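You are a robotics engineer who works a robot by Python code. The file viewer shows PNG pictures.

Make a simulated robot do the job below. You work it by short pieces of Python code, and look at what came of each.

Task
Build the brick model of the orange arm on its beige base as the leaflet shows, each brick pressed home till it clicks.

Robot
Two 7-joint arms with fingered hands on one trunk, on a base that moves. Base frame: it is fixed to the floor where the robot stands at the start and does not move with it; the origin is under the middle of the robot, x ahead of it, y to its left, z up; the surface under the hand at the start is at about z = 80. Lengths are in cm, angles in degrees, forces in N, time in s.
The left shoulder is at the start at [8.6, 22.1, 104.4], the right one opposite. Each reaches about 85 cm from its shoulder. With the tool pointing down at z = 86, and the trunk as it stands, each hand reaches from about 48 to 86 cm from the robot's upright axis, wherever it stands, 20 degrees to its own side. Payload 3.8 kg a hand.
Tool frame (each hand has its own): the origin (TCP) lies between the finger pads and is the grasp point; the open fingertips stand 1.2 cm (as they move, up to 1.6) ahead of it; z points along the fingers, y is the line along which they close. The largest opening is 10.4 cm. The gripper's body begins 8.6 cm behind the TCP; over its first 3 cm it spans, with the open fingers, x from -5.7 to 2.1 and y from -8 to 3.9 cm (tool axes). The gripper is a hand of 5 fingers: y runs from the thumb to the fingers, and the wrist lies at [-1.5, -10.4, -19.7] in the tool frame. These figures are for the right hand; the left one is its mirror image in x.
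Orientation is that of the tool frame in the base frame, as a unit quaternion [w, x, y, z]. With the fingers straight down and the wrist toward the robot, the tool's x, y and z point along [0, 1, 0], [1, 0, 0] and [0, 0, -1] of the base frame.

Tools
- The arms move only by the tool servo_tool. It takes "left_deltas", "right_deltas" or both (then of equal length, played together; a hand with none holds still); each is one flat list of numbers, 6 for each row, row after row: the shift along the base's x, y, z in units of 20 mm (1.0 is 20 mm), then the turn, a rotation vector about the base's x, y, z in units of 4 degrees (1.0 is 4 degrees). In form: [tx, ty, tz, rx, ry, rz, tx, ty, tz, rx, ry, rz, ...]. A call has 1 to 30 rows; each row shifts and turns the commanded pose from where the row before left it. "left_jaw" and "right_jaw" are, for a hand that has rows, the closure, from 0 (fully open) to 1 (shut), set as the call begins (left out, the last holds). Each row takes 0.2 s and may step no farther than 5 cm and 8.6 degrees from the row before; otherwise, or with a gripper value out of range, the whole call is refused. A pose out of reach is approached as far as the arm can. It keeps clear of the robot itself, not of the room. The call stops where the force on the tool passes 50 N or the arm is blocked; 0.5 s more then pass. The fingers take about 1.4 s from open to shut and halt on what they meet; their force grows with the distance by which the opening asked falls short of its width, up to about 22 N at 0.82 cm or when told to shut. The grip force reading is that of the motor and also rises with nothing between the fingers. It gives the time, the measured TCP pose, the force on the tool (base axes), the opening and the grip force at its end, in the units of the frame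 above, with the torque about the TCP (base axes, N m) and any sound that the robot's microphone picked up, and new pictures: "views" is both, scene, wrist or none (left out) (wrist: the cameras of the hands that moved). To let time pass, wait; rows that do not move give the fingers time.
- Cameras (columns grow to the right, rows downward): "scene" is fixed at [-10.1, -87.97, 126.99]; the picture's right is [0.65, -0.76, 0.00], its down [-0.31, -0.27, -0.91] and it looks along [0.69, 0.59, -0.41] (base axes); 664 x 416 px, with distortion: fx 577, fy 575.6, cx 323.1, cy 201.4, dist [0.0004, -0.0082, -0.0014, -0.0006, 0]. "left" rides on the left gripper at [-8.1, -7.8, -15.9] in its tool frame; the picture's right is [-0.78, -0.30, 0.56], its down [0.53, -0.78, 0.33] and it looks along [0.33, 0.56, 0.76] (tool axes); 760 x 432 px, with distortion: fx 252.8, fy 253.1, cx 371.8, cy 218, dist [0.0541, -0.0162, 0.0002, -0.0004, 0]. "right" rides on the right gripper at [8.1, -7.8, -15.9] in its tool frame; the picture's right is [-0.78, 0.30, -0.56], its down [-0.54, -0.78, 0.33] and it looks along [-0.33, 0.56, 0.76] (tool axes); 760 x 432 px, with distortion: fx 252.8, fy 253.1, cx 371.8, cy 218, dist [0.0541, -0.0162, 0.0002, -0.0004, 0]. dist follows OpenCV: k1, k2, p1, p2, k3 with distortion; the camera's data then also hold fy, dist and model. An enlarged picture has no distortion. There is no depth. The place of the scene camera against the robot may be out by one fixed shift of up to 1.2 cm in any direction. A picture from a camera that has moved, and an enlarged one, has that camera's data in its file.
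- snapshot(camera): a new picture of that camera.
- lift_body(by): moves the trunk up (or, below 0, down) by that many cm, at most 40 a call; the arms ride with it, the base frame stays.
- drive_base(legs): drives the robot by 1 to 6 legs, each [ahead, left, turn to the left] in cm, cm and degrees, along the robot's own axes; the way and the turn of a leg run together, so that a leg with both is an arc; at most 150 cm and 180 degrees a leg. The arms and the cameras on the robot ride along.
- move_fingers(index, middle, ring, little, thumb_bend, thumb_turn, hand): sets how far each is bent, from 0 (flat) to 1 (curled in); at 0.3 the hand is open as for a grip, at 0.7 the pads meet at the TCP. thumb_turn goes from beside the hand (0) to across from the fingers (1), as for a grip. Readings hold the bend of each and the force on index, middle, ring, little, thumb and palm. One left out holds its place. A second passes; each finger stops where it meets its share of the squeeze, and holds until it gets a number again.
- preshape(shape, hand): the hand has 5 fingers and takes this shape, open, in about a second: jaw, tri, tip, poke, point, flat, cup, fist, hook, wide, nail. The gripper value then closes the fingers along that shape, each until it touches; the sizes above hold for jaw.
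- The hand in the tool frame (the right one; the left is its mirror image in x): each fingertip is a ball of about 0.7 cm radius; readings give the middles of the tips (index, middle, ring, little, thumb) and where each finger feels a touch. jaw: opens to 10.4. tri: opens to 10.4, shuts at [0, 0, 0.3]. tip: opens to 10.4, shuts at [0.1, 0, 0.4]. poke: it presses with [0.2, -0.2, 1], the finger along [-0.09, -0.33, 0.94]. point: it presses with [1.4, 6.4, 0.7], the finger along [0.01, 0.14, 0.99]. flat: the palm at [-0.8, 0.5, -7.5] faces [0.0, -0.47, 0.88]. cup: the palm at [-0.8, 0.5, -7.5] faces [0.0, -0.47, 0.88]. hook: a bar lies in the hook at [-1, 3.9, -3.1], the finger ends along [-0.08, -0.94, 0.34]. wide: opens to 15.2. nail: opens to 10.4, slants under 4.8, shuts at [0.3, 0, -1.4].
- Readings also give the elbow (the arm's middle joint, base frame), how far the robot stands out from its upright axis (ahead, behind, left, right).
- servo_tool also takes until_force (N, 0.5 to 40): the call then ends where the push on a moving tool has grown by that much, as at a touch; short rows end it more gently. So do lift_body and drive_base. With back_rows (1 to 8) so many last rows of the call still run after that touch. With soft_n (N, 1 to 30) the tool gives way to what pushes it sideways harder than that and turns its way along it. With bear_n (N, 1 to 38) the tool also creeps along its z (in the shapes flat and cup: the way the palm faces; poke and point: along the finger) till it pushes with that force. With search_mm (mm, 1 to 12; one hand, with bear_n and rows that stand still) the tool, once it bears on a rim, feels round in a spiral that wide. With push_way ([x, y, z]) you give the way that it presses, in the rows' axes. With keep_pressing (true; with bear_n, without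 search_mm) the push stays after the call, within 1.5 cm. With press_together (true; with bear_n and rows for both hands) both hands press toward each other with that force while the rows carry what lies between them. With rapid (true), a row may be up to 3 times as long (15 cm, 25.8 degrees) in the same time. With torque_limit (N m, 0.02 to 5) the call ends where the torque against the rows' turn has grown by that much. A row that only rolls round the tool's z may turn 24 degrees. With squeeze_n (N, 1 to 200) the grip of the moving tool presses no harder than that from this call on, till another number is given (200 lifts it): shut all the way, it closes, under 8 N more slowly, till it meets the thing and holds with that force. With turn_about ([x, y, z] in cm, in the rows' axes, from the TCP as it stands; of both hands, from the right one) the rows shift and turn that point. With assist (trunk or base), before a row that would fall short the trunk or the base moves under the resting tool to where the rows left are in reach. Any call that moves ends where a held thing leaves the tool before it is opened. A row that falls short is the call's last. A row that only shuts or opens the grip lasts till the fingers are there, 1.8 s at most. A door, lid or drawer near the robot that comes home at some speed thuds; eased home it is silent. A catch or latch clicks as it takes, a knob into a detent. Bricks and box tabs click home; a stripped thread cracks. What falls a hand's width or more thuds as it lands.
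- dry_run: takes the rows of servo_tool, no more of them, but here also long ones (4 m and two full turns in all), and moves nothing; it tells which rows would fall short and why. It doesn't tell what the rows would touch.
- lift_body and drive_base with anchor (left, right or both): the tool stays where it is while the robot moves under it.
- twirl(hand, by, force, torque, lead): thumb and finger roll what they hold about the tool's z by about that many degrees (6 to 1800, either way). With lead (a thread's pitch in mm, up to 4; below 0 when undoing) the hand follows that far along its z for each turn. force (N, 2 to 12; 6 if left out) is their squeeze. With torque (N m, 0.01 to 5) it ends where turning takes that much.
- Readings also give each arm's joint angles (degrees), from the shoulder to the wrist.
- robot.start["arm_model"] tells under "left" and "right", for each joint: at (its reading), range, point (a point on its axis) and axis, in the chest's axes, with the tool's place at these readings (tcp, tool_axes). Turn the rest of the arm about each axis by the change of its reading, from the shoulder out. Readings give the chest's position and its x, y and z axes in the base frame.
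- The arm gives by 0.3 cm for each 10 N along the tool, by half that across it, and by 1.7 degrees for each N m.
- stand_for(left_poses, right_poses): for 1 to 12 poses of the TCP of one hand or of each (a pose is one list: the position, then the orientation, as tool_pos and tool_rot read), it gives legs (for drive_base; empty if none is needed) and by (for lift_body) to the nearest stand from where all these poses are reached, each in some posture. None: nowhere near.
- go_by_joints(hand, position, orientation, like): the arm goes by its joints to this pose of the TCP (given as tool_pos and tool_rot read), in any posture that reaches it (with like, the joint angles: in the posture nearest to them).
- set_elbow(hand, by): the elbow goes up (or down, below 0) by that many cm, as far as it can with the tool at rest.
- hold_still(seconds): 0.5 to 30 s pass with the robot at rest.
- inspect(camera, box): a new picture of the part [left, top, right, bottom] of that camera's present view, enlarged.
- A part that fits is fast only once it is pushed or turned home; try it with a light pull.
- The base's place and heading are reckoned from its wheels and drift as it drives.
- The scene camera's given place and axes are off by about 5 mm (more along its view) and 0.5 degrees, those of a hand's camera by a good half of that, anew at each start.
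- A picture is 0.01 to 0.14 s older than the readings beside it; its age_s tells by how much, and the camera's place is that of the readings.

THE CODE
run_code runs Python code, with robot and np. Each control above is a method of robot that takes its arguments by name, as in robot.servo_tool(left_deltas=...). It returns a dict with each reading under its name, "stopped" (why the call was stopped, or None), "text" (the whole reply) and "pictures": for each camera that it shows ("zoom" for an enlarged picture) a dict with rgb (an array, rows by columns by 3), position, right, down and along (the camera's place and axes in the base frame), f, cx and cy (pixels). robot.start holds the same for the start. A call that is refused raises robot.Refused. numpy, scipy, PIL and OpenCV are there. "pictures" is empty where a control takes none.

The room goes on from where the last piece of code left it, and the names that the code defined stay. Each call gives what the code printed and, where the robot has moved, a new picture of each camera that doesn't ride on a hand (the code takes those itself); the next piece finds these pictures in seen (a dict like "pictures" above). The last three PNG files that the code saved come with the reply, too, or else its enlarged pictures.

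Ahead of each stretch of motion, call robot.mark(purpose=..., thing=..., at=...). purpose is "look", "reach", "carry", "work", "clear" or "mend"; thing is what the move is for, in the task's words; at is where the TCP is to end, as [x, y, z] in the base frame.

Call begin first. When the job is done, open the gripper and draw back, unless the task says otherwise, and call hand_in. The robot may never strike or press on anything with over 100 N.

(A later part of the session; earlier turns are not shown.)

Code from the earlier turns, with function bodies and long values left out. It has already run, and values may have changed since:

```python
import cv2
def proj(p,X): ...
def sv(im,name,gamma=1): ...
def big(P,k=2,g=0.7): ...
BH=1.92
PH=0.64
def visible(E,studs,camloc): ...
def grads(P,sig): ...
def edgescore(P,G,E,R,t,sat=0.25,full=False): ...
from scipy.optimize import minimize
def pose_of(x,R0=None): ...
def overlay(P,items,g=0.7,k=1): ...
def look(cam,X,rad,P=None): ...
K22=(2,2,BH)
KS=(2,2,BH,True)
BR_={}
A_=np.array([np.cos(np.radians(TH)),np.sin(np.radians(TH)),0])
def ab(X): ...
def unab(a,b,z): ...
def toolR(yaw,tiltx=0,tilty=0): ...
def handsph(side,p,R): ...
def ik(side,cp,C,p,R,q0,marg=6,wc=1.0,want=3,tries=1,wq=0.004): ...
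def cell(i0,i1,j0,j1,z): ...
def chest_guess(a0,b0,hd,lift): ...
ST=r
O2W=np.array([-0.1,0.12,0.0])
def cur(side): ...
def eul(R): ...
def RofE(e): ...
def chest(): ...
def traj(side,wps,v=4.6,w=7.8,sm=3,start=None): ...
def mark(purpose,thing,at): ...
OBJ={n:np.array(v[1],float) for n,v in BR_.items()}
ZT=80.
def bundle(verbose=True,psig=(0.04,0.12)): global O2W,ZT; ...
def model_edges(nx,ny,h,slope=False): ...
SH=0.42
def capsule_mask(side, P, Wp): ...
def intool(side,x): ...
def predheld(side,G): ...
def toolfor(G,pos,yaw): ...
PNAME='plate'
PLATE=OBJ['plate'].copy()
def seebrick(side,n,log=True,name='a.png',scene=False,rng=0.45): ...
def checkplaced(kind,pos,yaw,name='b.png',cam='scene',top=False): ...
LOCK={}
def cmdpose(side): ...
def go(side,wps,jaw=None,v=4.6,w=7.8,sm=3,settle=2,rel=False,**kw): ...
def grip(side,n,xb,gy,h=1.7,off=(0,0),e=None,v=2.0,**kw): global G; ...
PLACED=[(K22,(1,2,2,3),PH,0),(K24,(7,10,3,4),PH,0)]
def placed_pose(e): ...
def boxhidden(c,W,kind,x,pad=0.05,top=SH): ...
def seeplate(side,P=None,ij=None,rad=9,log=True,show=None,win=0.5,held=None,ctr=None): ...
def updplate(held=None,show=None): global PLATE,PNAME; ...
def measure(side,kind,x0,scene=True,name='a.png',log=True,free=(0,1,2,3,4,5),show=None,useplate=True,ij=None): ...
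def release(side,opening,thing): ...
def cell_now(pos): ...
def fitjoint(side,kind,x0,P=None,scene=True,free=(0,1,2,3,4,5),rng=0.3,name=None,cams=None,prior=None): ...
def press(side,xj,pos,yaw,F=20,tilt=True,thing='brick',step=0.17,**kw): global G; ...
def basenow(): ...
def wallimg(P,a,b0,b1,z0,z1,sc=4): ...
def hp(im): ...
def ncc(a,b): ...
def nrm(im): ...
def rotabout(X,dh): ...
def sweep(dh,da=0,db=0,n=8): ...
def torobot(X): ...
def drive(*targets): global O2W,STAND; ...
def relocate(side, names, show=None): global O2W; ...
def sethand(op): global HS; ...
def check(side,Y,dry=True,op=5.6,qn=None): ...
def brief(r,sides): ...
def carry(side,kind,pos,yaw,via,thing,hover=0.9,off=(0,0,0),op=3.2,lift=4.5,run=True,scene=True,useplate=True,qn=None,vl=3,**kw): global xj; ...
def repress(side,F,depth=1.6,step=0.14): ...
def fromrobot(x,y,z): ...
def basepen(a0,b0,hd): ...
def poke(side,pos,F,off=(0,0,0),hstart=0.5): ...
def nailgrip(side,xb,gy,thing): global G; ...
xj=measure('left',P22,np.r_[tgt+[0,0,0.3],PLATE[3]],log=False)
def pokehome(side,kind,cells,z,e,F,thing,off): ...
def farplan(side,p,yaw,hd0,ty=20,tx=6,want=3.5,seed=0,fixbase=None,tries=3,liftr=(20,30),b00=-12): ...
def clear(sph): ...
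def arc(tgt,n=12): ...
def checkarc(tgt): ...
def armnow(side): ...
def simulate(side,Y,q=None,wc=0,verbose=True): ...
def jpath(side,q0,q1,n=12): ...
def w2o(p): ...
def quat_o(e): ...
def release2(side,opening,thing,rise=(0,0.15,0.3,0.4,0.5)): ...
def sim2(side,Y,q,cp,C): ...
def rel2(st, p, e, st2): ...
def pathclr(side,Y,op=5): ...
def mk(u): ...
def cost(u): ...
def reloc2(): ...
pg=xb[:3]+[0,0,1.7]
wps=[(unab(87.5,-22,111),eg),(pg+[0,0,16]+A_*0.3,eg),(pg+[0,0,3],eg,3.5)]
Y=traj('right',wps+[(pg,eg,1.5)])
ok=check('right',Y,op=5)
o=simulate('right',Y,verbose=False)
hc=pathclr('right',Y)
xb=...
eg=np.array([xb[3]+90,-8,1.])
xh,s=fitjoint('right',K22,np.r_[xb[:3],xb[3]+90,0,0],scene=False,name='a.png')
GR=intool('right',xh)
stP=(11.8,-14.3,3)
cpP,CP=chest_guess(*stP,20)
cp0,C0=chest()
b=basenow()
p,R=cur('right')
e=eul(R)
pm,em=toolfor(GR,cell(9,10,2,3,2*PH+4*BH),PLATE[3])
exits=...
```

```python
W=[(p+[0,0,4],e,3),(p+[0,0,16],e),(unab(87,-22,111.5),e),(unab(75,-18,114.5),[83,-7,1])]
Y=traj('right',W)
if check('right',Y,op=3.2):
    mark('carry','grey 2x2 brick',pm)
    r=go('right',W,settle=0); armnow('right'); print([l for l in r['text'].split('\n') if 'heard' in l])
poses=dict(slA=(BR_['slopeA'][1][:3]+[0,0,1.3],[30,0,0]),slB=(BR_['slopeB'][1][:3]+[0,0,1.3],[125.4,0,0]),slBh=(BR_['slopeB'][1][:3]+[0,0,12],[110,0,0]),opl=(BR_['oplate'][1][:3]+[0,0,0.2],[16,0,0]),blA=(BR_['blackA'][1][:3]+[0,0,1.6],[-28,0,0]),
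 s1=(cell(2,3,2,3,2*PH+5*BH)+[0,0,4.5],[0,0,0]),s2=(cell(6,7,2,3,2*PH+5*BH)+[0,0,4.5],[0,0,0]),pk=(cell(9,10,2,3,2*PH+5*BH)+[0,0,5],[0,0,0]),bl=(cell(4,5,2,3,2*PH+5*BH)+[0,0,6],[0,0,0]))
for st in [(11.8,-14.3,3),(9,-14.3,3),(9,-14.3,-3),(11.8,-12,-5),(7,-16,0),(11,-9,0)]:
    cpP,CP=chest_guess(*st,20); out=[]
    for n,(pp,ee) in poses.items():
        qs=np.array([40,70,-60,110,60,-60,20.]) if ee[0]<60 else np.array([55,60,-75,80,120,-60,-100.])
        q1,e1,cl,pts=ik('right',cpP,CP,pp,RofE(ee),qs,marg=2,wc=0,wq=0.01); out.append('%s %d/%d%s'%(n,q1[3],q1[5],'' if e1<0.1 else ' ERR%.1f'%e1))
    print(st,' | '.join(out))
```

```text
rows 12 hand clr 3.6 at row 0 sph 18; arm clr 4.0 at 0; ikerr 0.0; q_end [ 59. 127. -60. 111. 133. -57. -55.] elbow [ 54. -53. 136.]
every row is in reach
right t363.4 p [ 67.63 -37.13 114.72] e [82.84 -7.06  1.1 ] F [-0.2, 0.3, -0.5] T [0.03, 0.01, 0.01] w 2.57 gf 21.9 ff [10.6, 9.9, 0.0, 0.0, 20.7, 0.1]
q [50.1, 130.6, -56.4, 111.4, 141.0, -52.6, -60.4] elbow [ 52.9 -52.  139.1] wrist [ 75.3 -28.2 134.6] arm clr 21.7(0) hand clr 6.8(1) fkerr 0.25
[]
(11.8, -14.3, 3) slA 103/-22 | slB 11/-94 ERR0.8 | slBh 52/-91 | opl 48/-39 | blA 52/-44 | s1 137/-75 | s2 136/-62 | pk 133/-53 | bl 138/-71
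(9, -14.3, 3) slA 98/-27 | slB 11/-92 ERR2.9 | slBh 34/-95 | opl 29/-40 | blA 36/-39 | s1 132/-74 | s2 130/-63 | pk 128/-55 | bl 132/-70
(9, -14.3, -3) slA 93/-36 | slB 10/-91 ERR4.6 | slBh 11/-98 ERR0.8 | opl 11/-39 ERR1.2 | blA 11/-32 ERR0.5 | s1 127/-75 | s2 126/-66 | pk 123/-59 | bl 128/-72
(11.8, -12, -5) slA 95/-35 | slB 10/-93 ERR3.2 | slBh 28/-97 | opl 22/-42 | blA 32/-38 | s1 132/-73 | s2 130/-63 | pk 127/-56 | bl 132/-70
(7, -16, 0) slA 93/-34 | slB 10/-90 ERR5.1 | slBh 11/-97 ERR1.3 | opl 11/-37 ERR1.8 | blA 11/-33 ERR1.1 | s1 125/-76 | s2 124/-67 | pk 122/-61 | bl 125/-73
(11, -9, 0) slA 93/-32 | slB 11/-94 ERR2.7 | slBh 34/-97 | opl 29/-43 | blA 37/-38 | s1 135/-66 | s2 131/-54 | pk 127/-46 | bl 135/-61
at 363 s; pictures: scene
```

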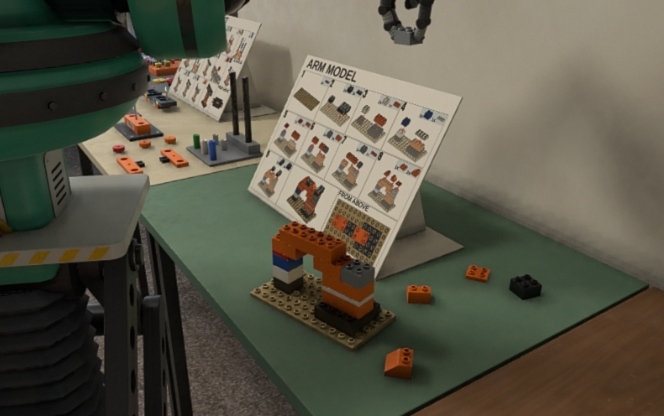

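```python
tg=(12.2,-14.3,4.5); checkarc(tg)
A=arc(tg); h=np.radians(A[:,2]); gap=39.5-A[:,0]-16*np.abs(np.cos(h))-16.5*np.abs(np.sin(h))
if gap.min()>1.5:
    r=drive(tg); print(r['stopped'],[l for l in r['text'].split('\n') if 'heard' in l])
    LOCK.clear(); pid=relocate('right',['oplate','slopeA','slopeB','blackA'],show='a.png'); reloc2(); updplate()
    xh,s=fitjoint('right',K22,predheld('right',GR),scene=False,name='b.png'); print(xh,predheld('right',GR),s)
    G=intool('right',xh) if s[0]>0.6 else GR
    pos=cell(9,10,2,3,2*PH+4*BH)
    viaG=lambda tp,te:[(tp+[-5,-16,3],te+[28,0,0])]
    carry('right',K22,pos,PLATE[3],viaG,'grey 2x2 brick',lift=0,run=False)
    tp,te=toolfor(G,pos+[0,0,SH+0.9],PLATE[3]); o=simulate('right',traj('right',viaG(tp,te)+[(tp+[0,0,2.2],te,3.8),(tp,te,1.5)]))
```

```text
trunk gap [ 2.1  2.2  2.4  2.7  3.2  3.7  4.3  5.1  5.9  6.8  7.8  8.9 10.1]
legs 35.6 48.3
left clr 45.5 end [23. 36. 94.]
right clr 6.8 end [ 48. -61. 114.]
legs [[  2.8  10.4 -60.5]] base [ 12.22 -14.08   3.52]
left t366.9 p [29.61 30.02 93.98] e [-12.77  -9.85  -1.77] F [0.7, 0.8, -0.1] T [-0.01, 0.01, 0.02] w 5.03 gf 0.1 ff [0.0, 0.0, 0.0, 0.0, 0.1, 0.0]
right t366.9 p [ 27.59 -73.34 114.51] e [21.47 -6.94  0.87] F [-0.5, 0.5, -1.6] T [-0.01, 0.02, -0.02] w 2.47 gf 22.3 ff [10.5, 9.7, 0.0, 0.0, 20.3, 0.0]
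None []
oplate [ 0.06 -0.02  0.    0.14] 0.8
slopeA [ 0.08 -0.06  0.    0.11] 0.8
slopeB [ 0.07 -0.04  0.    0.17] 0.75
blackA [ 0.06 -0.01  0.    0.28] 0.72
O2W [-0.11 -0.14 -0.88] ZT 80.01403839256497 plate [ 41.53 -41.97  80.01  -0.66] base [ 12.16 -13.97   3.42]
plate scene 27 / 30 0.15 [ 41.51 -42.    80.02  -0.74  -0.    -0.01]
plate moved [-0.02 -0.03  0.   -0.07]
plate scene 29 / 30 0.19 [ 41.48 -42.02  80.05  -0.75  -0.02   0.  ]
[ 27.47 -73.44 112.77  23.93   0.49   0.52] [ 27.61 -73.3  112.81  20.6    0.42   0.17] [0.67]
hover [ 41.48 -48.2   92.03] [-3.3  -7.58  0.56]
rows 13 hand clr 11.8 at row 13 sph 5; arm clr 31.5 at 12; ikerr 0.0; q_end [ 12.  68. -35. 133.  27. -67.  48.] elbow [ 22. -62. 115.]
every row is in reach
NOT RUN
z 113.2 clr 59.0 err 0.0 [ 49. 130. -57. 112. 140. -50. -60.] [  6. -61. 139.]
z 106.9 clr 53.2 err 0.0 [ 44. 124. -60. 117. 135. -38. -57.] [  9. -62. 138.]
z 99.2 clr 46.3 err 0.0 [ 32. 114. -57. 119. 122. -25. -48.] [ 14. -64. 136.]
z 95.0 clr 40.2 err 0.0 [ 24. 105. -51. 124.  78. -22.  -1.] [ 17. -65. 132.]
z 94.5 clr 35.5 err 0.0 [ 29.  91. -51. 133.  43. -44.  41.] [ 20. -65. 126.]
z 93.3 clr 32.3 err 0.0 [ 30.  77. -52. 134.  31. -63.  53.] [ 23. -63. 119.]
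z 92.0 clr 31.5 err 0.0 [ 29.  74. -53. 133.  28. -64.  55.] [ 24. -63. 118.]
z 92.0 clr 31.5 err 0.0 [ 29.  74. -53. 133.  28. -64.  55.] [ 24. -63. 118.]
at 367 s; pictures: scene, a.png, b.png
```

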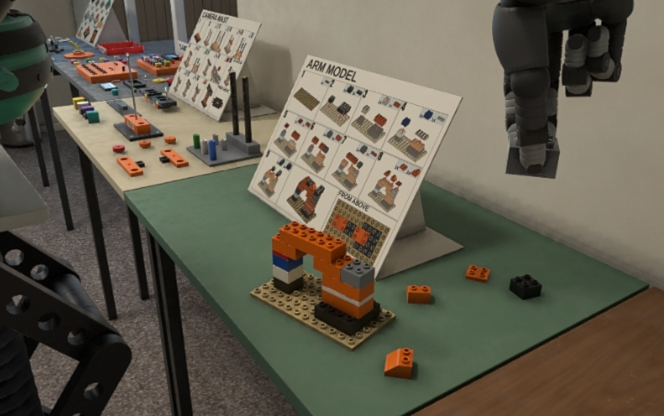

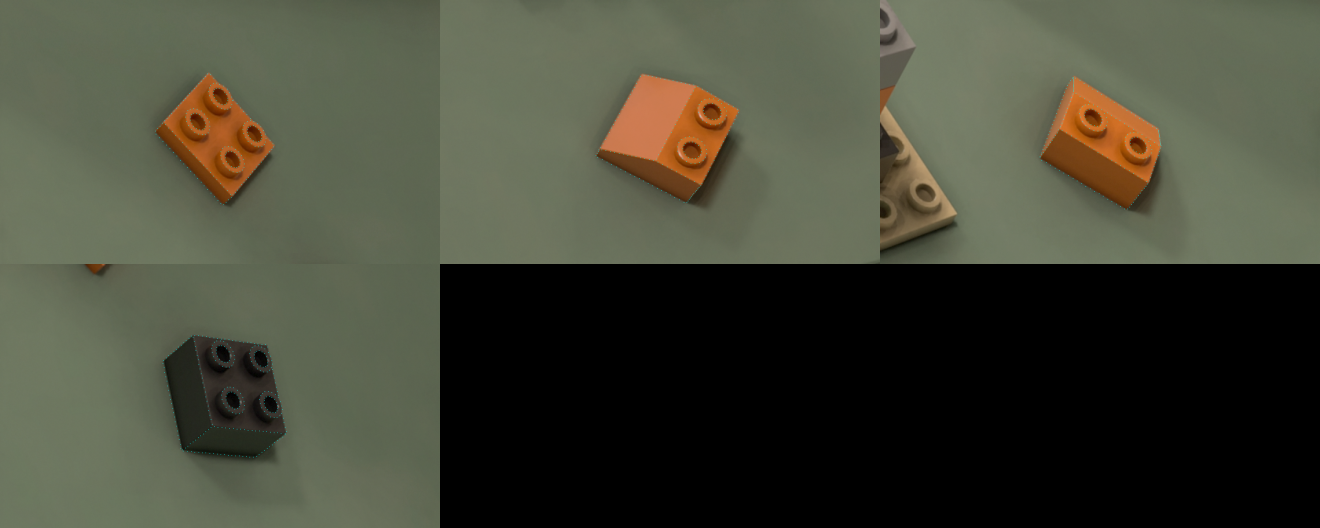

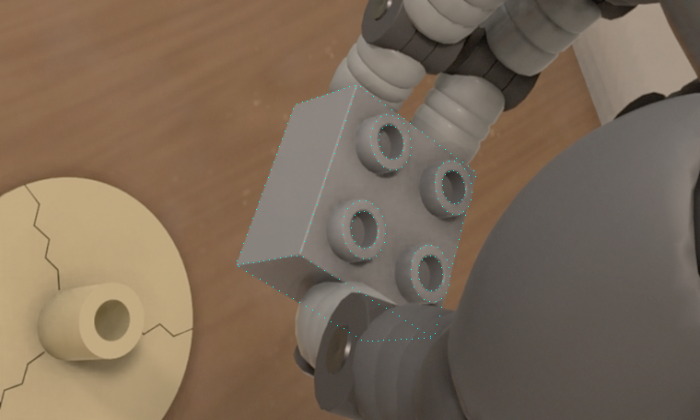

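```python
r=carry('right',K22,pos,PLATE[3],viaG,'grey 2x2 brick',lift=0)
```

```text
hover [ 41.48 -48.2   92.03] [-3.3  -7.58  0.56]
rows 13 hand clr 11.8 at row 13 sph 5; arm clr 31.5 at 12; ikerr 0.0; q_end [ 12.  68. -35. 133.  27. -67.  48.] elbow [ 22. -62. 115.]
every row is in reach
right t371.2 p [ 41.61 -48.19  92.1 ] e [-3.5  -7.8   0.31] F [-0.2, 0.0, -0.9] T [-0.02, 0.03, -0.01] w 2.47 gf 21.9 ff [10.5, 9.2, 0.1, 0.1, 19.6, 0.1]
[15.2, 69.3, -38.6, 132.8, 25.9, -66.8, 49.7] cmd-meas [-0.19 -0.02 -0.02]
plate scene 28 / 30 0.22 [ 41.47 -42.04  80.06  -0.74  -0.01   0.02]
plate moved [-0.05 -0.04  0.   -0.01]
plate scene 28 / 30 0.21 [ 41.47 -42.03  80.06  -0.74  -0.01   0.02]
plate right 22 / 23 0.22 [ 41.54 -42.1   80.12  -0.85   0.06  -0.35]
held [ 41.44 -48.22  90.38  -3.68  -0.07  -0.14] [0.65 0.7 ]
pred [ 41.56 -48.39  90.36  -0.93  -0.23  -0.24] target [ 41.43 -48.39  88.97] -0.7414974701890152
at 371 s; pictures: scene, a.png
```

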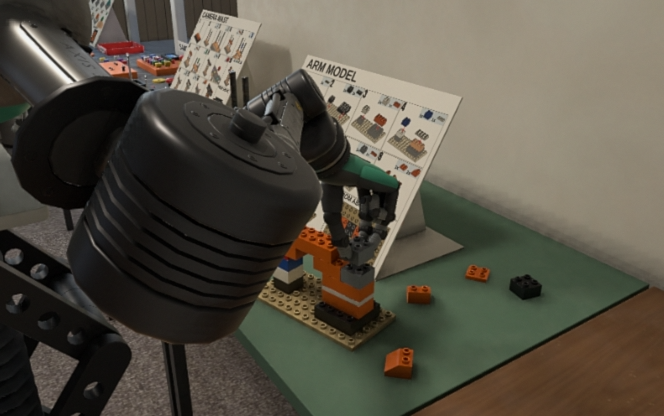

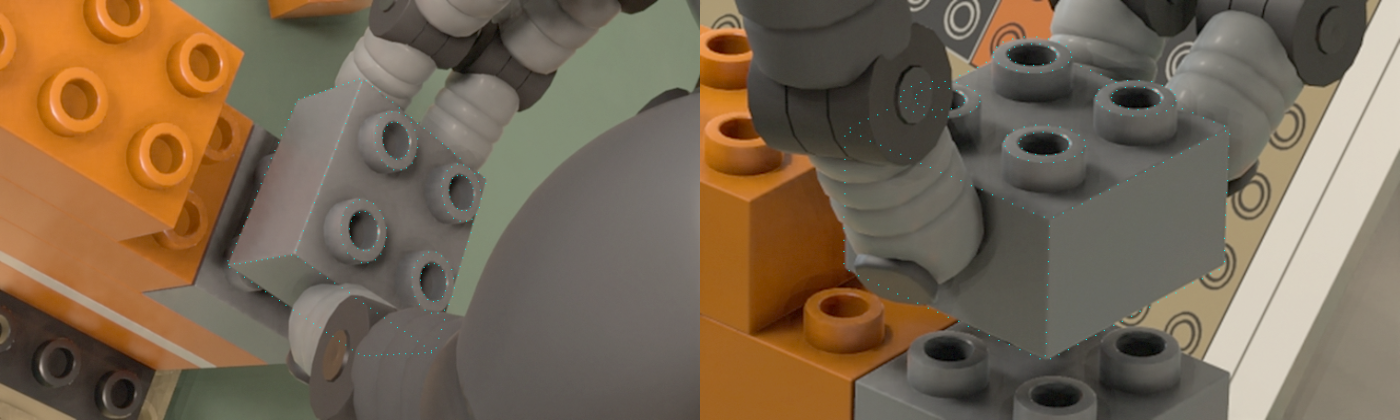

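```python
pos=cell(9,10,2,3,2*PH+4*BH)
r=press('right',xj,pos,PLATE[3],F=29,thing='grey 2x2 brick')
Z=look('scene',pos+[0,0,0.5],4); sv(Z['rgb'],'a.png')
```

```text
corr [-0.06 -0.21 -1.41] [2.94 0.06 0.14] cmd-meas [-0.19 -0.02 -0.02]
right t374.8 p [ 41.7  -48.32  90.41] e [-0.48 -7.7   0.11] F [-1.0, -1.3, 26.4] T [0.0, 0.04, -0.06] w 2.58 gf 22.5 ff [12.2, 10.4, 0.0, 0.0, 24.6, 0.0]
  >> ['heard: click']
pred [ 41.54 -48.36  88.69  -0.67   0.03  -0.34] target [ 41.38 -48.44  88.97] CLICK
at 375 s; pictures: scene, a.png
```

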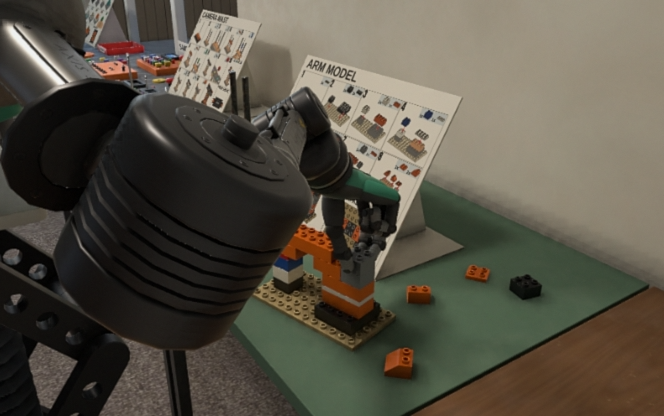

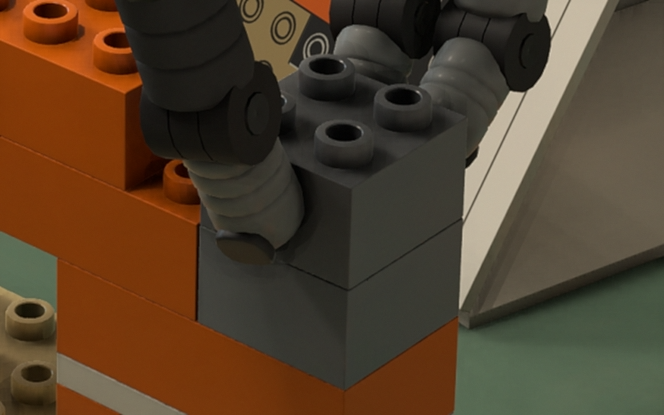

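```python
PLACED.append((K22,(9,10,2,3),2*PH+4*BH,0))
print(KS)
print('open 5.0 tips',ST['left_fingertips'],ST['left_gripper_width']); print('now',ST['right_fingertips'],ST['right_touch'])
LOCK.clear()
ims=[]
for n in ('slopeA','slopeB'):
    x=BR_[n][1]; Z=look('scene',x[:3]+[0,0,1],2.8); ims.append(overlay(Z,[(KS,x)])); print(n,x)
sv(np.hstack(ims),'a.png')
```

```text
(2, 2, 1.92, True)
open 5.0 tips [[-0.83, 3.21, 0.31], [0.81, 3.24, 0.39], [2.46, -0.73, -5.53], [3.6, -0.85, -6.29], [0.0, -3.36, 0.24]] 5.03
now [[0.83, 1.81, 0.3], [-0.9, 1.91, 0.13], [-2.52, -0.52, -6.46], [-3.75, -0.52, -7.01], [-0.03, -2.18, 0.27]] [[0.86, 1.41, 0.26], [-0.87, 1.39, 0.22], None, None, [-0.01, -1.65, 0.3]]
slopeA [ 37.8  -57.7   80.01  30.16]
slopeB [ 52.54 -51.12  80.01 -54.4 ]
at 375 s; pictures: a.png
```

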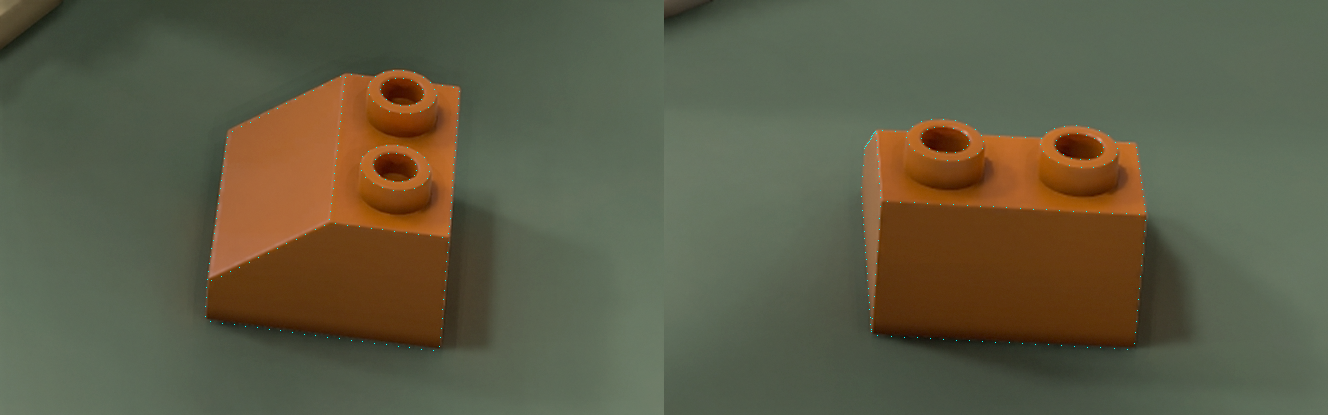

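```python
cp,C=chest()
for ty,tx in [(0,0),(-3,0),(-3,6),(-3,-6),(-4,9),(-4,-9),(0,8),(0,-8)]:
    out=[]
    for n,pp,yw,qs in [('slB',BR_['slopeB'][1][:3]+[0,0,1.4],125.6,[55,60,-75,60,120,-60,-100.]),('s2',cell(6,7,2,3,2*PH+5*BH)+[0,0,4.9],-1,[15,69,-38,132,26,-66,50.]),('slA',BR_['slopeA'][1][:3]+[0,0,1.4],30,[15,69,-38,110,56,-46,0.]),('s1',cell(2,3,2,3,2*PH+5*BH)+[0,0,4.9],-1,[15,69,-38,132,26,-66,50.])]:
        q1,e1,cl,pts=ik('right',cp,C,pp,RofE([yw,ty,tx]),np.array(qs),marg=2,wc=0,wq=0.01); out.append('%s q4 %d q6 %d%s'%(n,q1[3],q1[5],'' if e1<0.1 else ' ERR%.1f'%e1))
    R=RofE([0,ty,tx]); print(ty,tx,' | '.join(out),'dz idx,mid,thumb',np.round([(R@[0.85,1.5,0.38])[2],(R@[-0.9,1.5,0.35])[2],(R@[0,-1.75,0.25])[2]],2))
```

```text
0 0 slB q4 11 q6 -94 ERR0.8 | s2 q4 136 q6 -67 | slA q4 102 q6 -27 | s1 q4 138 q6 -80 dz idx,mid,thumb [-0.38 -0.35 -0.25]
-3 0 slB q4 11 q6 -94 ERR0.4 | s2 q4 137 q6 -71 | slA q4 105 q6 -22 | s1 q4 138 q6 -83 dz idx,mid,thumb [-0.42 -0.3  -0.25]
-3 6 slB q4 36 q6 -85 | s2 q4 133 q6 -77 | slA q4 105 q6 -32 | s1 q4 134 q6 -88 dz idx,mid,thumb [-0.58 -0.46 -0.07]
-3 -6 slB q4 11 q6 -96 ERR2.0 | s2 q4 139 q6 -64 | slA q4 104 q6 -26 | s1 q4 140 q6 -78 dz idx,mid,thumb [-0.26 -0.14 -0.43]
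-4 9 slB q4 44 q6 -81 | s2 q4 132 q6 -82 | slA q4 105 q6 -36 | s1 q4 132 q6 -91 dz idx,mid,thumb [-0.67 -0.52  0.03]
-4 -9 slB q4 11 q6 -98 ERR2.7 | s2 q4 141 q6 -63 | slA q4 104 q6 -30 | s1 q4 141 q6 -77 dz idx,mid,thumb [-0.2  -0.05 -0.52]
0 8 slB q4 37 q6 -85 | s2 q4 132 q6 -76 | slA q4 103 q6 -37 | s1 q4 133 q6 -87 dz idx,mid,thumb [-0.59 -0.56 -0.  ]
0 -8 slB q4 11 q6 -98 ERR3.0 | s2 q4 140 q6 -58 | slA q4 101 q6 -32 | s1 q4 141 q6 -72 dz idx,mid,thumb [-0.17 -0.14 -0.49]
at 375 s; pictures: none, as the robot has not moved
```

```python
def modelclr(side,Y,op=5):
    sethand(op); out=[]
    for y in Y:
        sp=handsph(side,y[:3],RofE(y[3:])); d=np.full(len(sp),99.)
        for pe in PLACED:
            k=pe[0]; R,t=pose_of(placed_pose(pe)); l=(sp[:,:3]-t)@R; hh=np.array([k[0]*0.8,k[1]*0.8,(k[2]+SH)/2]); l[:,2]-=hh[2]
            d=np.minimum(d,np.linalg.norm(np.maximum(np.abs(l)-hh,0),axis=1)-sp[:,3])
        out.append(d.min())
    return np.round(out,1)
xb=BR_['slopeA'][1]; p,R=cur('right'); e0=eul(R); eA=np.array([xb[3],-3,6.])
pa=xb[:3]+[0,0,1.55]-toolR(xb[3])[:,0]*0.28
wps=[(p+[0,0,3.8],e0,3),(np.r_[pa[:2]+[0.5,0.5],p[2]+3],(eA*2+e0)/3),(pa+[0,0,2.7],eA,3.5)]
Y=traj('right',wps); mc=modelclr('right',Y); print(mc); ok=check('right',Y,op=5); o=simulate('right',Y,verbose=False); print(np.round(o[-1][3]))
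if ok and mc[4:].min()>0.8:
    r=release2('right',5.0,'grey 2x2 brick')
    mark('reach','orange slope brick',pa)
    r=go('right',wps,settle=2); print(r['right_joint angles'])
    xb=seebrick('right','slopeA')
    try: updplate(); checkplaced(K22,cell(9,10,2,3,2*PH+4*BH),PLATE[3])
    except Exception as ex: print(ex)
```

```text
[0.4 0.4 1.  1.3 2.  3.4 3.8 3.5 3.5 3.5]
rows 9 hand clr 10.3 at row 0 sph 5; arm clr 31.2 at 0; ikerr 0.0; q_end [ -8.  76. -19. 109.  77. -39. -25.] elbow [ 18. -64. 118.]
every row is in reach
[ 11.  82. -41. 109.  80. -32. -23.]
cmd-meas [-0.21 -0.01 -1.38]
right t375.5 p [ 41.63 -48.25  90.52] e [-0.37 -7.7   0.77] F [-0.3, -0.1, 1.3] T [0.0, -0.04, 0.0] w 2.54 gf 21.8 ff [10.8, 9.1, 0.0, 0.0, 20.3, 0.0]
right t377.9 p [ 41.61 -48.43  91.88] e [-0.37 -7.7   0.77] F [0.1, 0.2, 1.1] T [-0.02, -0.05, -0.02] w 5.04 gf 0.0 ff [0.0, 0.1, 0.0, 0.0, 0.0, 0.0]
right t380.2 p [ 37.79 -58.    84.04] e [30.18 -3.12  5.75] F [-0.3, -0.8, -0.2] T [0.0, -0.04, -0.01] w 5.04 gf 0.0 ff [0.1, 0.0, 0.0, 0.1, 0.1, 0.0]
[7.4, 82.7, -38.3, 109.5, 80.2, -31.5, -23.1]
slopeA right [ 37.94 -57.65  80.01  30.17] [0.14 0.05 0.   0.01] 0.79
plate scene 26 / 30 0.15 [ 41.49 -41.99  80.03  -0.65  -0.01   0.01]
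plate moved [0.03 0.04 0.   0.1 ]
plate scene 26 / 30 0.15 [ 41.49 -41.99  80.03  -0.65  -0.01   0.01]
placed dz 0.01 score 0.85
at 380 s; pictures: scene, a.png, b.png
```

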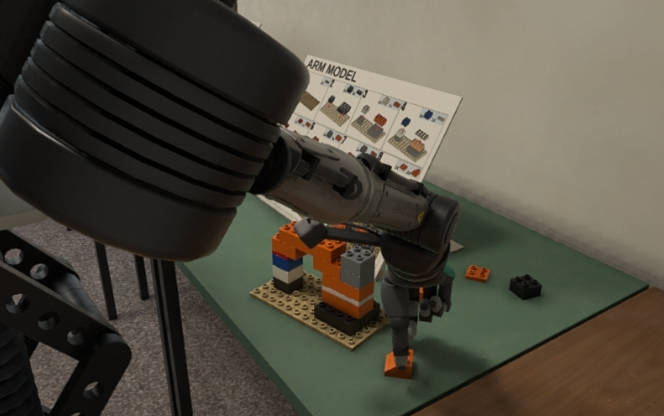

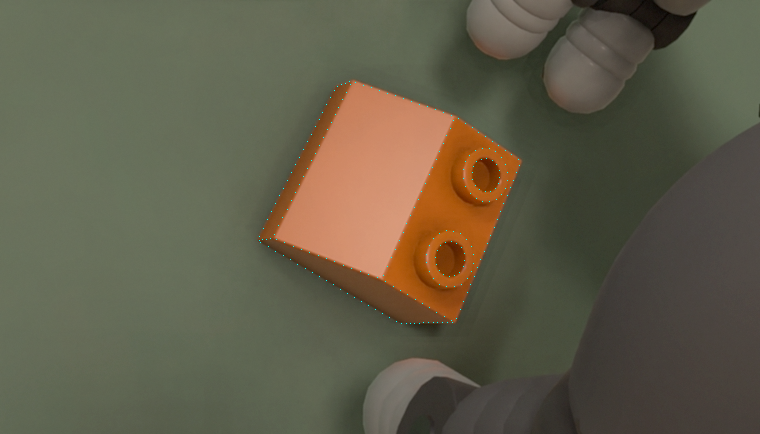

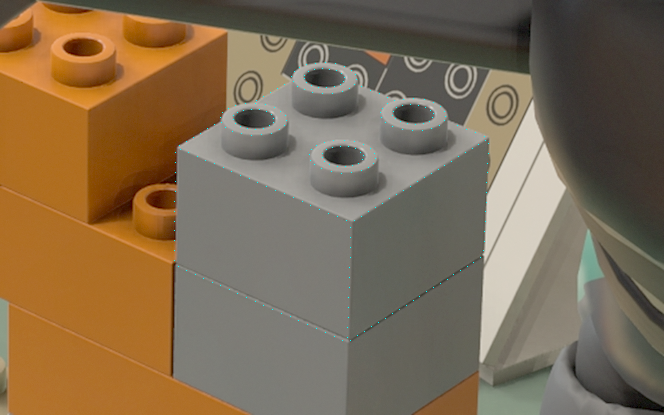

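```python
eA=np.array([xb[3],-3,6.])
r=grip('right','slopeA',xb,eA[0],h=1.6,off=(-0.28,0.1),e=eA,v=1.2)
xh,s=fitjoint('right',KS,np.r_[xb,0,0],scene=False,name='a.png'); print(xh,s)
G=intool('right',xh); print(G[0])
p,R=cur('right'); Rb,tb=pose_of(xh); print('touch in brick frame',[np.round(Rb.T@(R@np.array(t)+p-tb),2) for t in r['right_touch'] if t is not None])
pos=cell(2,3,2,3,2*PH+5*BH)
viaS=lambda tp,te:[(np.r_[cur('right')[0][:2]+[1,1],tp[2]+1.6],(te+2*eul(cur('right')[1]))/3),(tp+[0.5,-9,2.2],te+[10,0,0])]
carry('right',KS,pos,PLATE[3],viaS,'orange slope brick',lift=3,run=False)
tp,te=toolfor(G,pos+[0,0,SH+0.9],PLATE[3]); Y=traj('right',[(p+[0,0,3],eul(R),3)]+viaS(tp,te)+[(tp+[0,0,2.2],te,3.8),(tp,te,1.5)]); o=simulate('right',Y); print(modelclr('right',Y,3.2)); print(np.round(Y[:,:3],1))
```

```text
cmd-meas [0.17 0.04 0.18]
right t382.0 p [ 38.1  -57.95  81.67] e [30.19 -2.83  6.17] F [0.0, 0.1, 2.6] T [0.08, -0.05, 0.02] w 4.93 gf 0.2 ff [2.4, 0.0, 0.1, 0.0, 0.0, 0.0]
right t383.7 p [ 38.1  -57.92  81.46] e [30.19 -2.83  6.17] F [0.3, -0.5, 1.5] T [0.02, 0.0, -0.02] w 2.21 gf 22.1 ff [10.9, 10.8, 0.0, 0.1, 21.5, 0.0]
[[0.92, 1.75, 0.37], [-0.83, 1.75, 0.33], [-2.43, -0.63, -6.15], [-3.56, -0.78, -6.61], [-0.02, -2.28, 0.33]] [[0.86, 1.37, 0.53], [-0.78, 1.4, 0.54], None, None, [-0.01, -1.76, 0.13]]
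G [0.38 0.15 1.42]
[ 37.81 -57.66  80.14  30.57  -1.2    1.12] [0.75]
[0.43 0.02 1.3 ]
touch in brick frame [array([1.4 , 0.45, 0.65]), array([ 1.43, -1.19,  0.7 ]), array([-1.69, -0.38,  1.33])]
hover [ 41.62 -37.57  93.53] [-0.98 -2.36  4.6 ]
rows 12 hand clr 12.8 at row 8 sph 6; arm clr 31.1 at 11; ikerr 0.0; q_end [ 10.  38. -31. 134.  18. -89.  36.] elbow [ 22. -53. 103.]
every row is in reach
NOT RUN
z 82.4 clr 32.6 err 0.0 [  8.  78. -39. 107.  78. -33. -24.] [ 20. -64. 119.]
z 88.6 clr 34.5 err 0.0 [ 10.  87. -36. 115.  78. -34. -12.] [ 20. -65. 124.]
z 94.6 clr 34.7 err 0.0 [ 14.  89. -32. 125.  68. -43.  11.] [ 20. -65. 125.]
z 95.7 clr 32.0 err 0.0 [ 20.  72. -34. 132.  48. -64.  32.] [ 23. -63. 117.]
z 95.5 clr 31.6 err 0.0 [ 25.  56. -42. 135.  33. -81.  45.] [ 26. -59. 111.]
z 94.0 clr 31.3 err 0.0 [ 25.  51. -46. 134.  26. -84.  49.] [ 27. -57. 109.]
z 93.5 clr 31.1 err 0.0 [ 24.  51. -46. 134.  26. -83.  49.] [ 26. -57. 109.]
[3.7 3.7 3.7 3.7 3.8 3.  2.8 3.  3.2 2.9 2.2 1.5 1. ]
[[ 38.1 -57.9  81.5]
 [ 38.1 -57.9  82.4]
 [ 38.2 -57.8  84.8]
 [ 38.5 -57.5  88.6]
 [ 39.  -56.5  92.3]
 [ 39.8 -54.2  94.6]
 [ 40.9 -50.7  95.5]
 [ 41.7 -46.7  95.7]
 [ 41.9 -42.8  95.7]
 [ 41.8 -39.9  95.5]
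 [ 41.7 -38.1  94.7]
 [ 41.6 -37.6  94. ]
 [ 41.6 -37.6  93.5]]
at 384 s; pictures: scene, a.png
```

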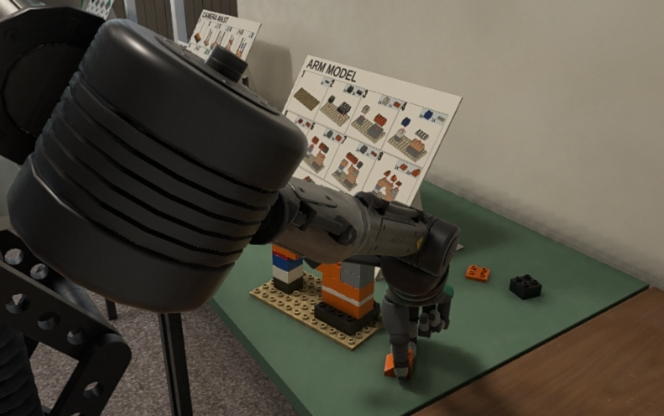

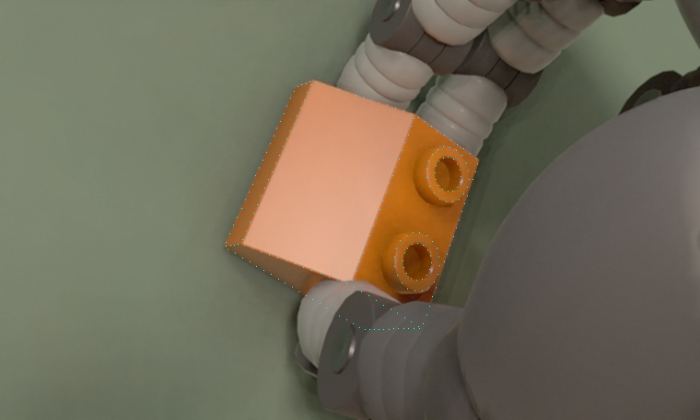

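```python
r=carry('right',KS,pos,PLATE[3],viaS,'orange slope brick',lift=3,scene=False,useplate=False)
```

```text
hover [ 41.62 -37.57  93.53] [-0.98 -2.36  4.6 ]
rows 12 hand clr 12.8 at row 8 sph 6; arm clr 31.1 at 11; ikerr 0.0; q_end [ 10.  38. -31. 134.  18. -89.  36.] elbow [ 22. -53. 103.]
every row is in reach
right t386.9 p [ 41.62 -37.39  93.38] e [-0.66 -2.43  4.71] F [-0.2, 0.1, -0.3] T [-0.02, -0.04, 0.01] w 2.16 gf 21.7 ff [11.7, 10.1, 0.1, 0.1, 21.7, 0.0]
[22.7, 49.9, -44.5, 134.1, 25.1, -84.1, 47.9] cmd-meas [-0.02 -0.15  0.21]
plate right 24 / 24 0.23 [ 41.64 -41.91  80.    -0.72   0.43   0.11]
held [ 41.29 -37.04  91.9   -0.33   0.83   0.27] [0.75]
pred [ 41.55 -37.01  92.06  -0.32  -0.07   0.11] target [ 41.55 -37.19  90.89] -0.6453483828754789
at 387 s; pictures: scene, a.png
```

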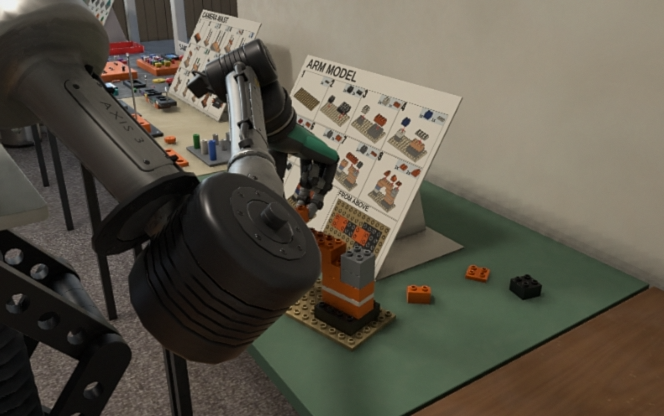

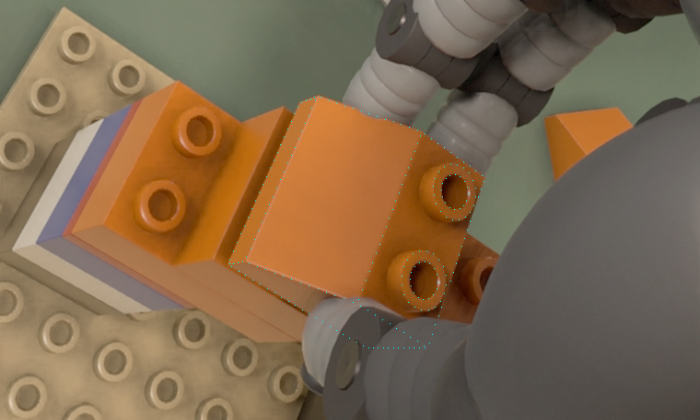

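```python
def fitmodel(side,idx,held,rad=5,ctr=None,free=(0,1),name=None):
    # shift of several placed bricks together, in the present picture of one camera
    ctr=held[1][:3] if ctr is None else ctr
    Q=look(side,ctr,rad); Es=[]
    for i in idx:
        pe=PLACED[i]; E,st=model_edges(*pe[0]); R,t=pose_of(placed_pose(pe)); e=E[visible(E,st,(Q['position']-t)@R)]
        W=e[:,:3]@R.T+t; ok=np.ones(len(e),bool)
        if side!='scene': ok&=capsule_mask(side,Q,W)
        for j,pf in enumerate(PLACED):
            if j!=i: ok&=~boxhidden(Q['position'],W,pf[0],placed_pose(pf),pad=-0.04,top=-0.03)
        ok&=~boxhidden(Q['position'],W,held[0],held[1],pad=0.15)
        uv=proj(Q,W); hh,ww=Q['rgb'].shape[:2]; ok&=(uv[:,0]>4)&(uv[:,0]<ww-4)&(uv[:,1]>4)&(uv[:,1]<hh-4)
        Es.append((e[ok],R,t))
    d=np.zeros(3); free=list(free)
    for sg in (0.06,0.03,0.015):
        Gq=grads(Q,max(0.8,sg*Q['f']/((ctr-Q['position'])@Q['along'])))
        def f(u):
            y=d.copy(); y[free]+=u*sg; return -sum(len(e)*edgescore(Q,Gq,e,R,t+y) for e,R,t in Es if len(e))/sum(len(e) for e,_,_ in Es)
        r_=minimize(f,np.zeros(len(free)),method='Nelder-Mead',options=dict(xatol=0.03,fatol=1e-5,initial_simplex=np.vstack([np.zeros(len(free)),np.eye(len(free))]))); d[free]+=r_.x*sg
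    if name:
        im=big(Q,2)
        for e,R,t in Es:
            for u in proj(Q,e[:,:3]@R.T+t+d): cv2.circle(im,(int(round(u[0]*2+.5)),int(round(u[1]*2+.5))),1,(0,255,255),-1)
        sv(im,name)
    return d,round(-r_.fun,2),[len(e) for e,_,_ in Es]
print([(i,p_[0],p_[1]) for i,p_ in enumerate(PLACED)][8:])
print(fitmodel('right',[10,12],(KS,xj),ctr=xj[:3]+[0,1.5,-1],name='b.png'))
print(fitmodel('right',[10,12],(KS,xj),ctr=xj[:3]+[0,1.5,-1],free=(0,1,2)))
for k in range(2):
    x,s=fitjoint('right',KS,xj,scene=False,rng=0); print(x,s)
```

```text
[(8, (2, 4, 1.92), (7, 10, 2, 3)), (9, (2, 2, 1.92), (9, 10, 2, 3)), (10, (2, 3, 1.92), (1, 3, 2, 3)), (11, (2, 3, 1.92), (6, 8, 2, 3)), (12, (2, 6, 1.92), (2, 7, 2, 3)), (13, (2, 2, 1.92), (9, 10, 2, 3))]
(array([-0.05,  0.02,  0.  ]), np.float64(0.57), [213, 131])
(array([-0.04,  0.01, -0.05]), np.float64(0.57), [213, 131])
[ 41.3  -37.05  91.89  -0.33   0.93   0.26] [0.75]
[ 41.3  -37.05  91.89  -0.33   0.9    0.24] [0.75]
at 387 s; pictures: b.png
```

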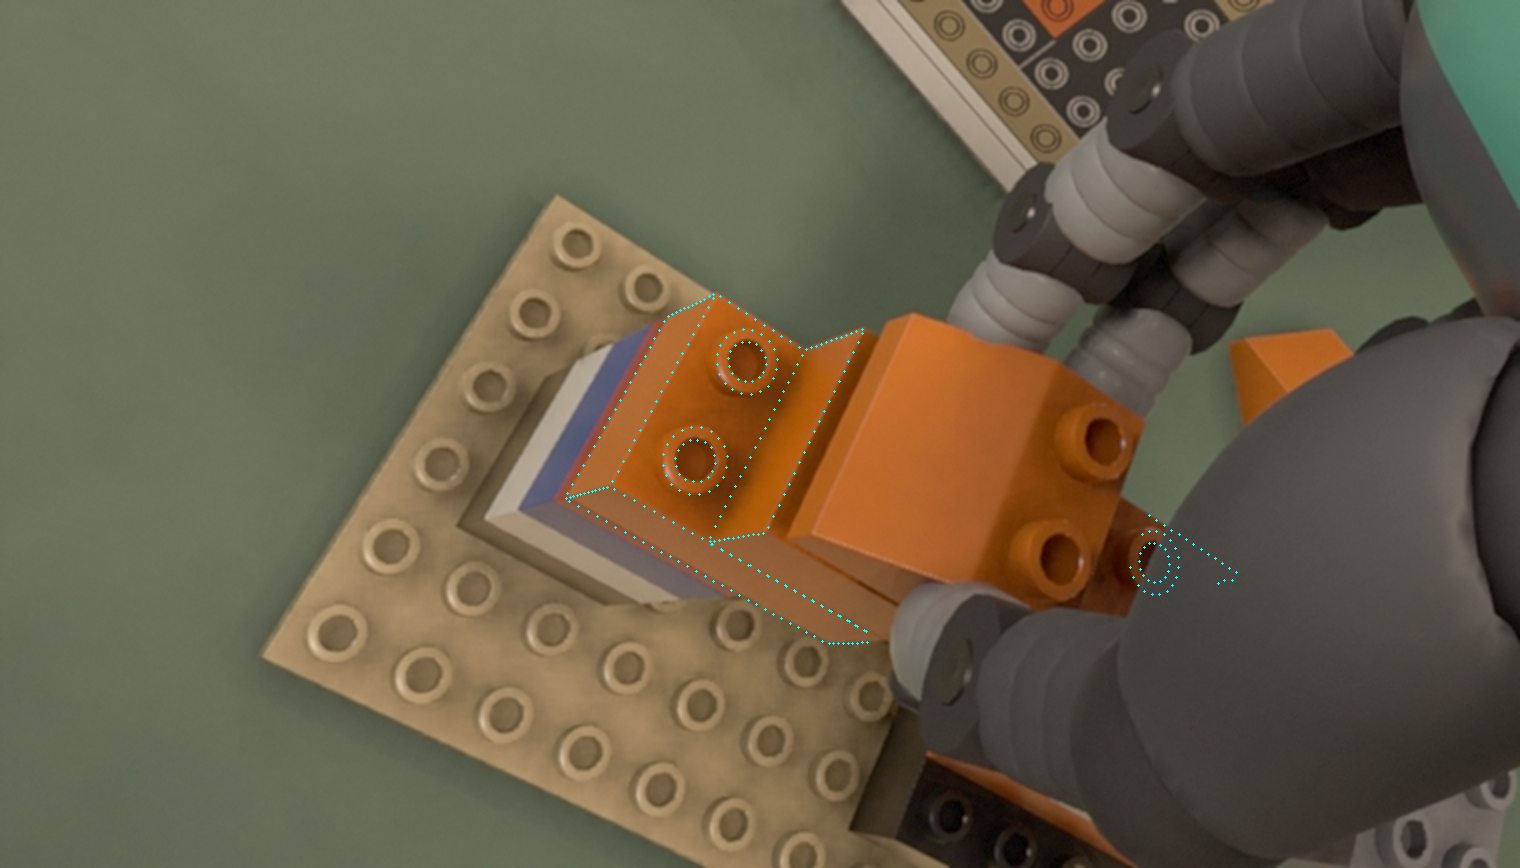

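```python
pos=cell(2,3,2,3,2*PH+5*BH)
r=press('right',xj,pos+[-0.05,0.02,0],PLATE[3],F=28,thing='orange slope brick')
Z2=look('right',pos+[0,0.5,0.5],3.5); sv(Z2['rgb'],'b.png')
```

```text
corr [ 0.19 -0.11 -1.  ] [-0.38 -0.83 -0.28] cmd-meas [-0.02 -0.15  0.21]
right t390.3 p [ 41.94 -37.49  92.03] e [-1.39 -3.1   3.72] F [-1.1, -0.3, 24.4] T [0.01, 0.09, -0.03] w 2.49 gf 22.1 ff [12.8, 11.0, 0.0, 0.1, 25.0, 0.0]
  >> ['heard: click']
pred [ 41.64 -37.16  90.54  -1.01   0.14  -0.72] target [ 41.5  -37.17  90.89] CLICK
at 390 s; pictures: scene, b.png
```

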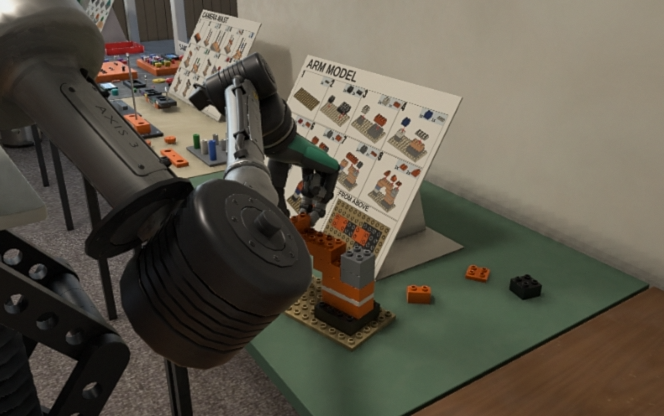

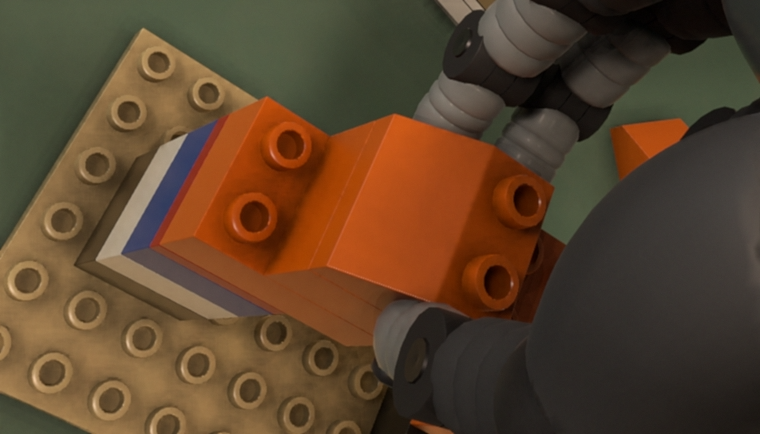

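```python
PLACED.append((KS,(2,3,2,3),2*PH+5*BH,0))
xb=BR_['slopeB'][1]; p,R=cur('right'); e0=eul(R)
for ty,tx in [(0,6),(2,6),(-3,6),(4,7)]:
    eB=np.array([xb[3]+180,ty,tx]); pb=xb[:3]+[0,0,1.75]+toolR(eB[0])[:,0]*0.28
    wps=[(p+[0,0,4.2],e0,3),([46,-50,96.5],[55,ty,5]),(pb+[-0.5,-1,9.5],eB-[18,0,0]),(pb+[0,0,2.6],eB,3.5)]
    Y=traj('right',wps+[(pb,eB,1.5)]); mc=modelclr('right',Y); print(ty,tx,mc); print(np.round(pathclr('right',Y)[:len(Y)],1)); ok=check('right',Y,op=5); o=simulate('right',Y,verbose=False); print(np.round(o[-1][3]),round(max(a[2] for a in o),1),round(min(a[1] for a in o),1))
```

```text
0 6 [0.4 0.4 0.7 1.8 2.7 3.2 4.  4.2 4.2 4.3 4.7 5.  4.9 5.  5.1 5.4 5.6 5.3 5.  4.6 3.7 3.4 3.2]
[11.6 12.1 12.6 12.8 12.4 11.7 11.  10.5 10.1  9.8  9.5  8.7  7.7  6.8  6.   5.3  4.6  3.8  2.9  2.   1.3  0.9  0.8]
rows 22 hand clr 0.8 at row 22 sph 9; arm clr 8.5 at 21; ikerr 0.0; q_end [  52.   15.  -25.   34.   50. -104. -136.] elbow [ 39. -41. 110.]
every row is in reach
[  58.   22.  -55.   34.   79.  -96. -132.] 0.0 8.7
2 6 [0.4 0.4 0.7 1.8 2.7 3.2 4.  4.2 4.2 4.3 4.7 5.1 4.9 5.  5.1 5.4 5.6 5.4 5.1 4.7 3.8 3.5 3.3]
[11.6 12.1 12.6 12.8 12.4 11.7 11.  10.5 10.1  9.8  9.4  8.6  7.6  6.6  5.8  5.   4.4  3.6  2.7  1.8  1.1  0.7  0.6]
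rows 22 hand clr 0.6 at row 22 sph 9; arm clr 7.9 at 21; ikerr 0.0; q_end [  54.   13.  -25.   31.   48. -103. -136.] elbow [ 40. -40. 111.]
every row is in reach
[  60.   20.  -56.   31.   78.  -97. -132.] 0.0 8.0
-3 6 [0.4 0.4 0.7 1.8 2.7 3.2 4.  4.2 4.2 4.3 4.7 5.  4.9 5.  5.1 5.4 5.5 5.2 4.9 4.6 3.7 3.3 3.1]
[11.6 12.1 12.6 12.8 12.4 11.7 11.1 10.5 10.1  9.9  9.6  9.   8.   7.1  6.3  5.6  4.9  4.2  3.3  2.4  1.7  1.3  1.1]
rows 22 hand clr 1.1 at row 22 sph 9; arm clr 9.5 at 21; ikerr 0.0; q_end [  50.   17.  -24.   39.   53. -103. -136.] elbow [ 39. -42. 109.]
every row is in reach
[  56.   25.  -54.   39.   80.  -95. -132.] 0.0 9.7
4 7 [0.4 0.4 0.7 1.8 2.7 3.2 4.  4.2 4.2 4.3 4.7 5.1 4.9 5.  5.1 5.4 5.7 5.5 5.2 4.6 3.8 3.5 3.4]
[11.6 12.1 12.6 12.8 12.4 11.7 11.  10.4 10.   9.8  9.3  8.4  7.4  6.4  5.6  4.8  4.1  3.3  2.4  1.6  0.8  0.5  0.3]
rows 22 hand clr 0.3 at row 22 sph 9; arm clr 7.2 at 21; ikerr 0.0; q_end [  55.   13.  -26.   30.   47. -103. -134.] elbow [ 40. -40. 111.]
every row is in reach
[  60.   19.  -56.   30.   77.  -97. -131.] 0.0 7.3
at 390 s; pictures: scene
```

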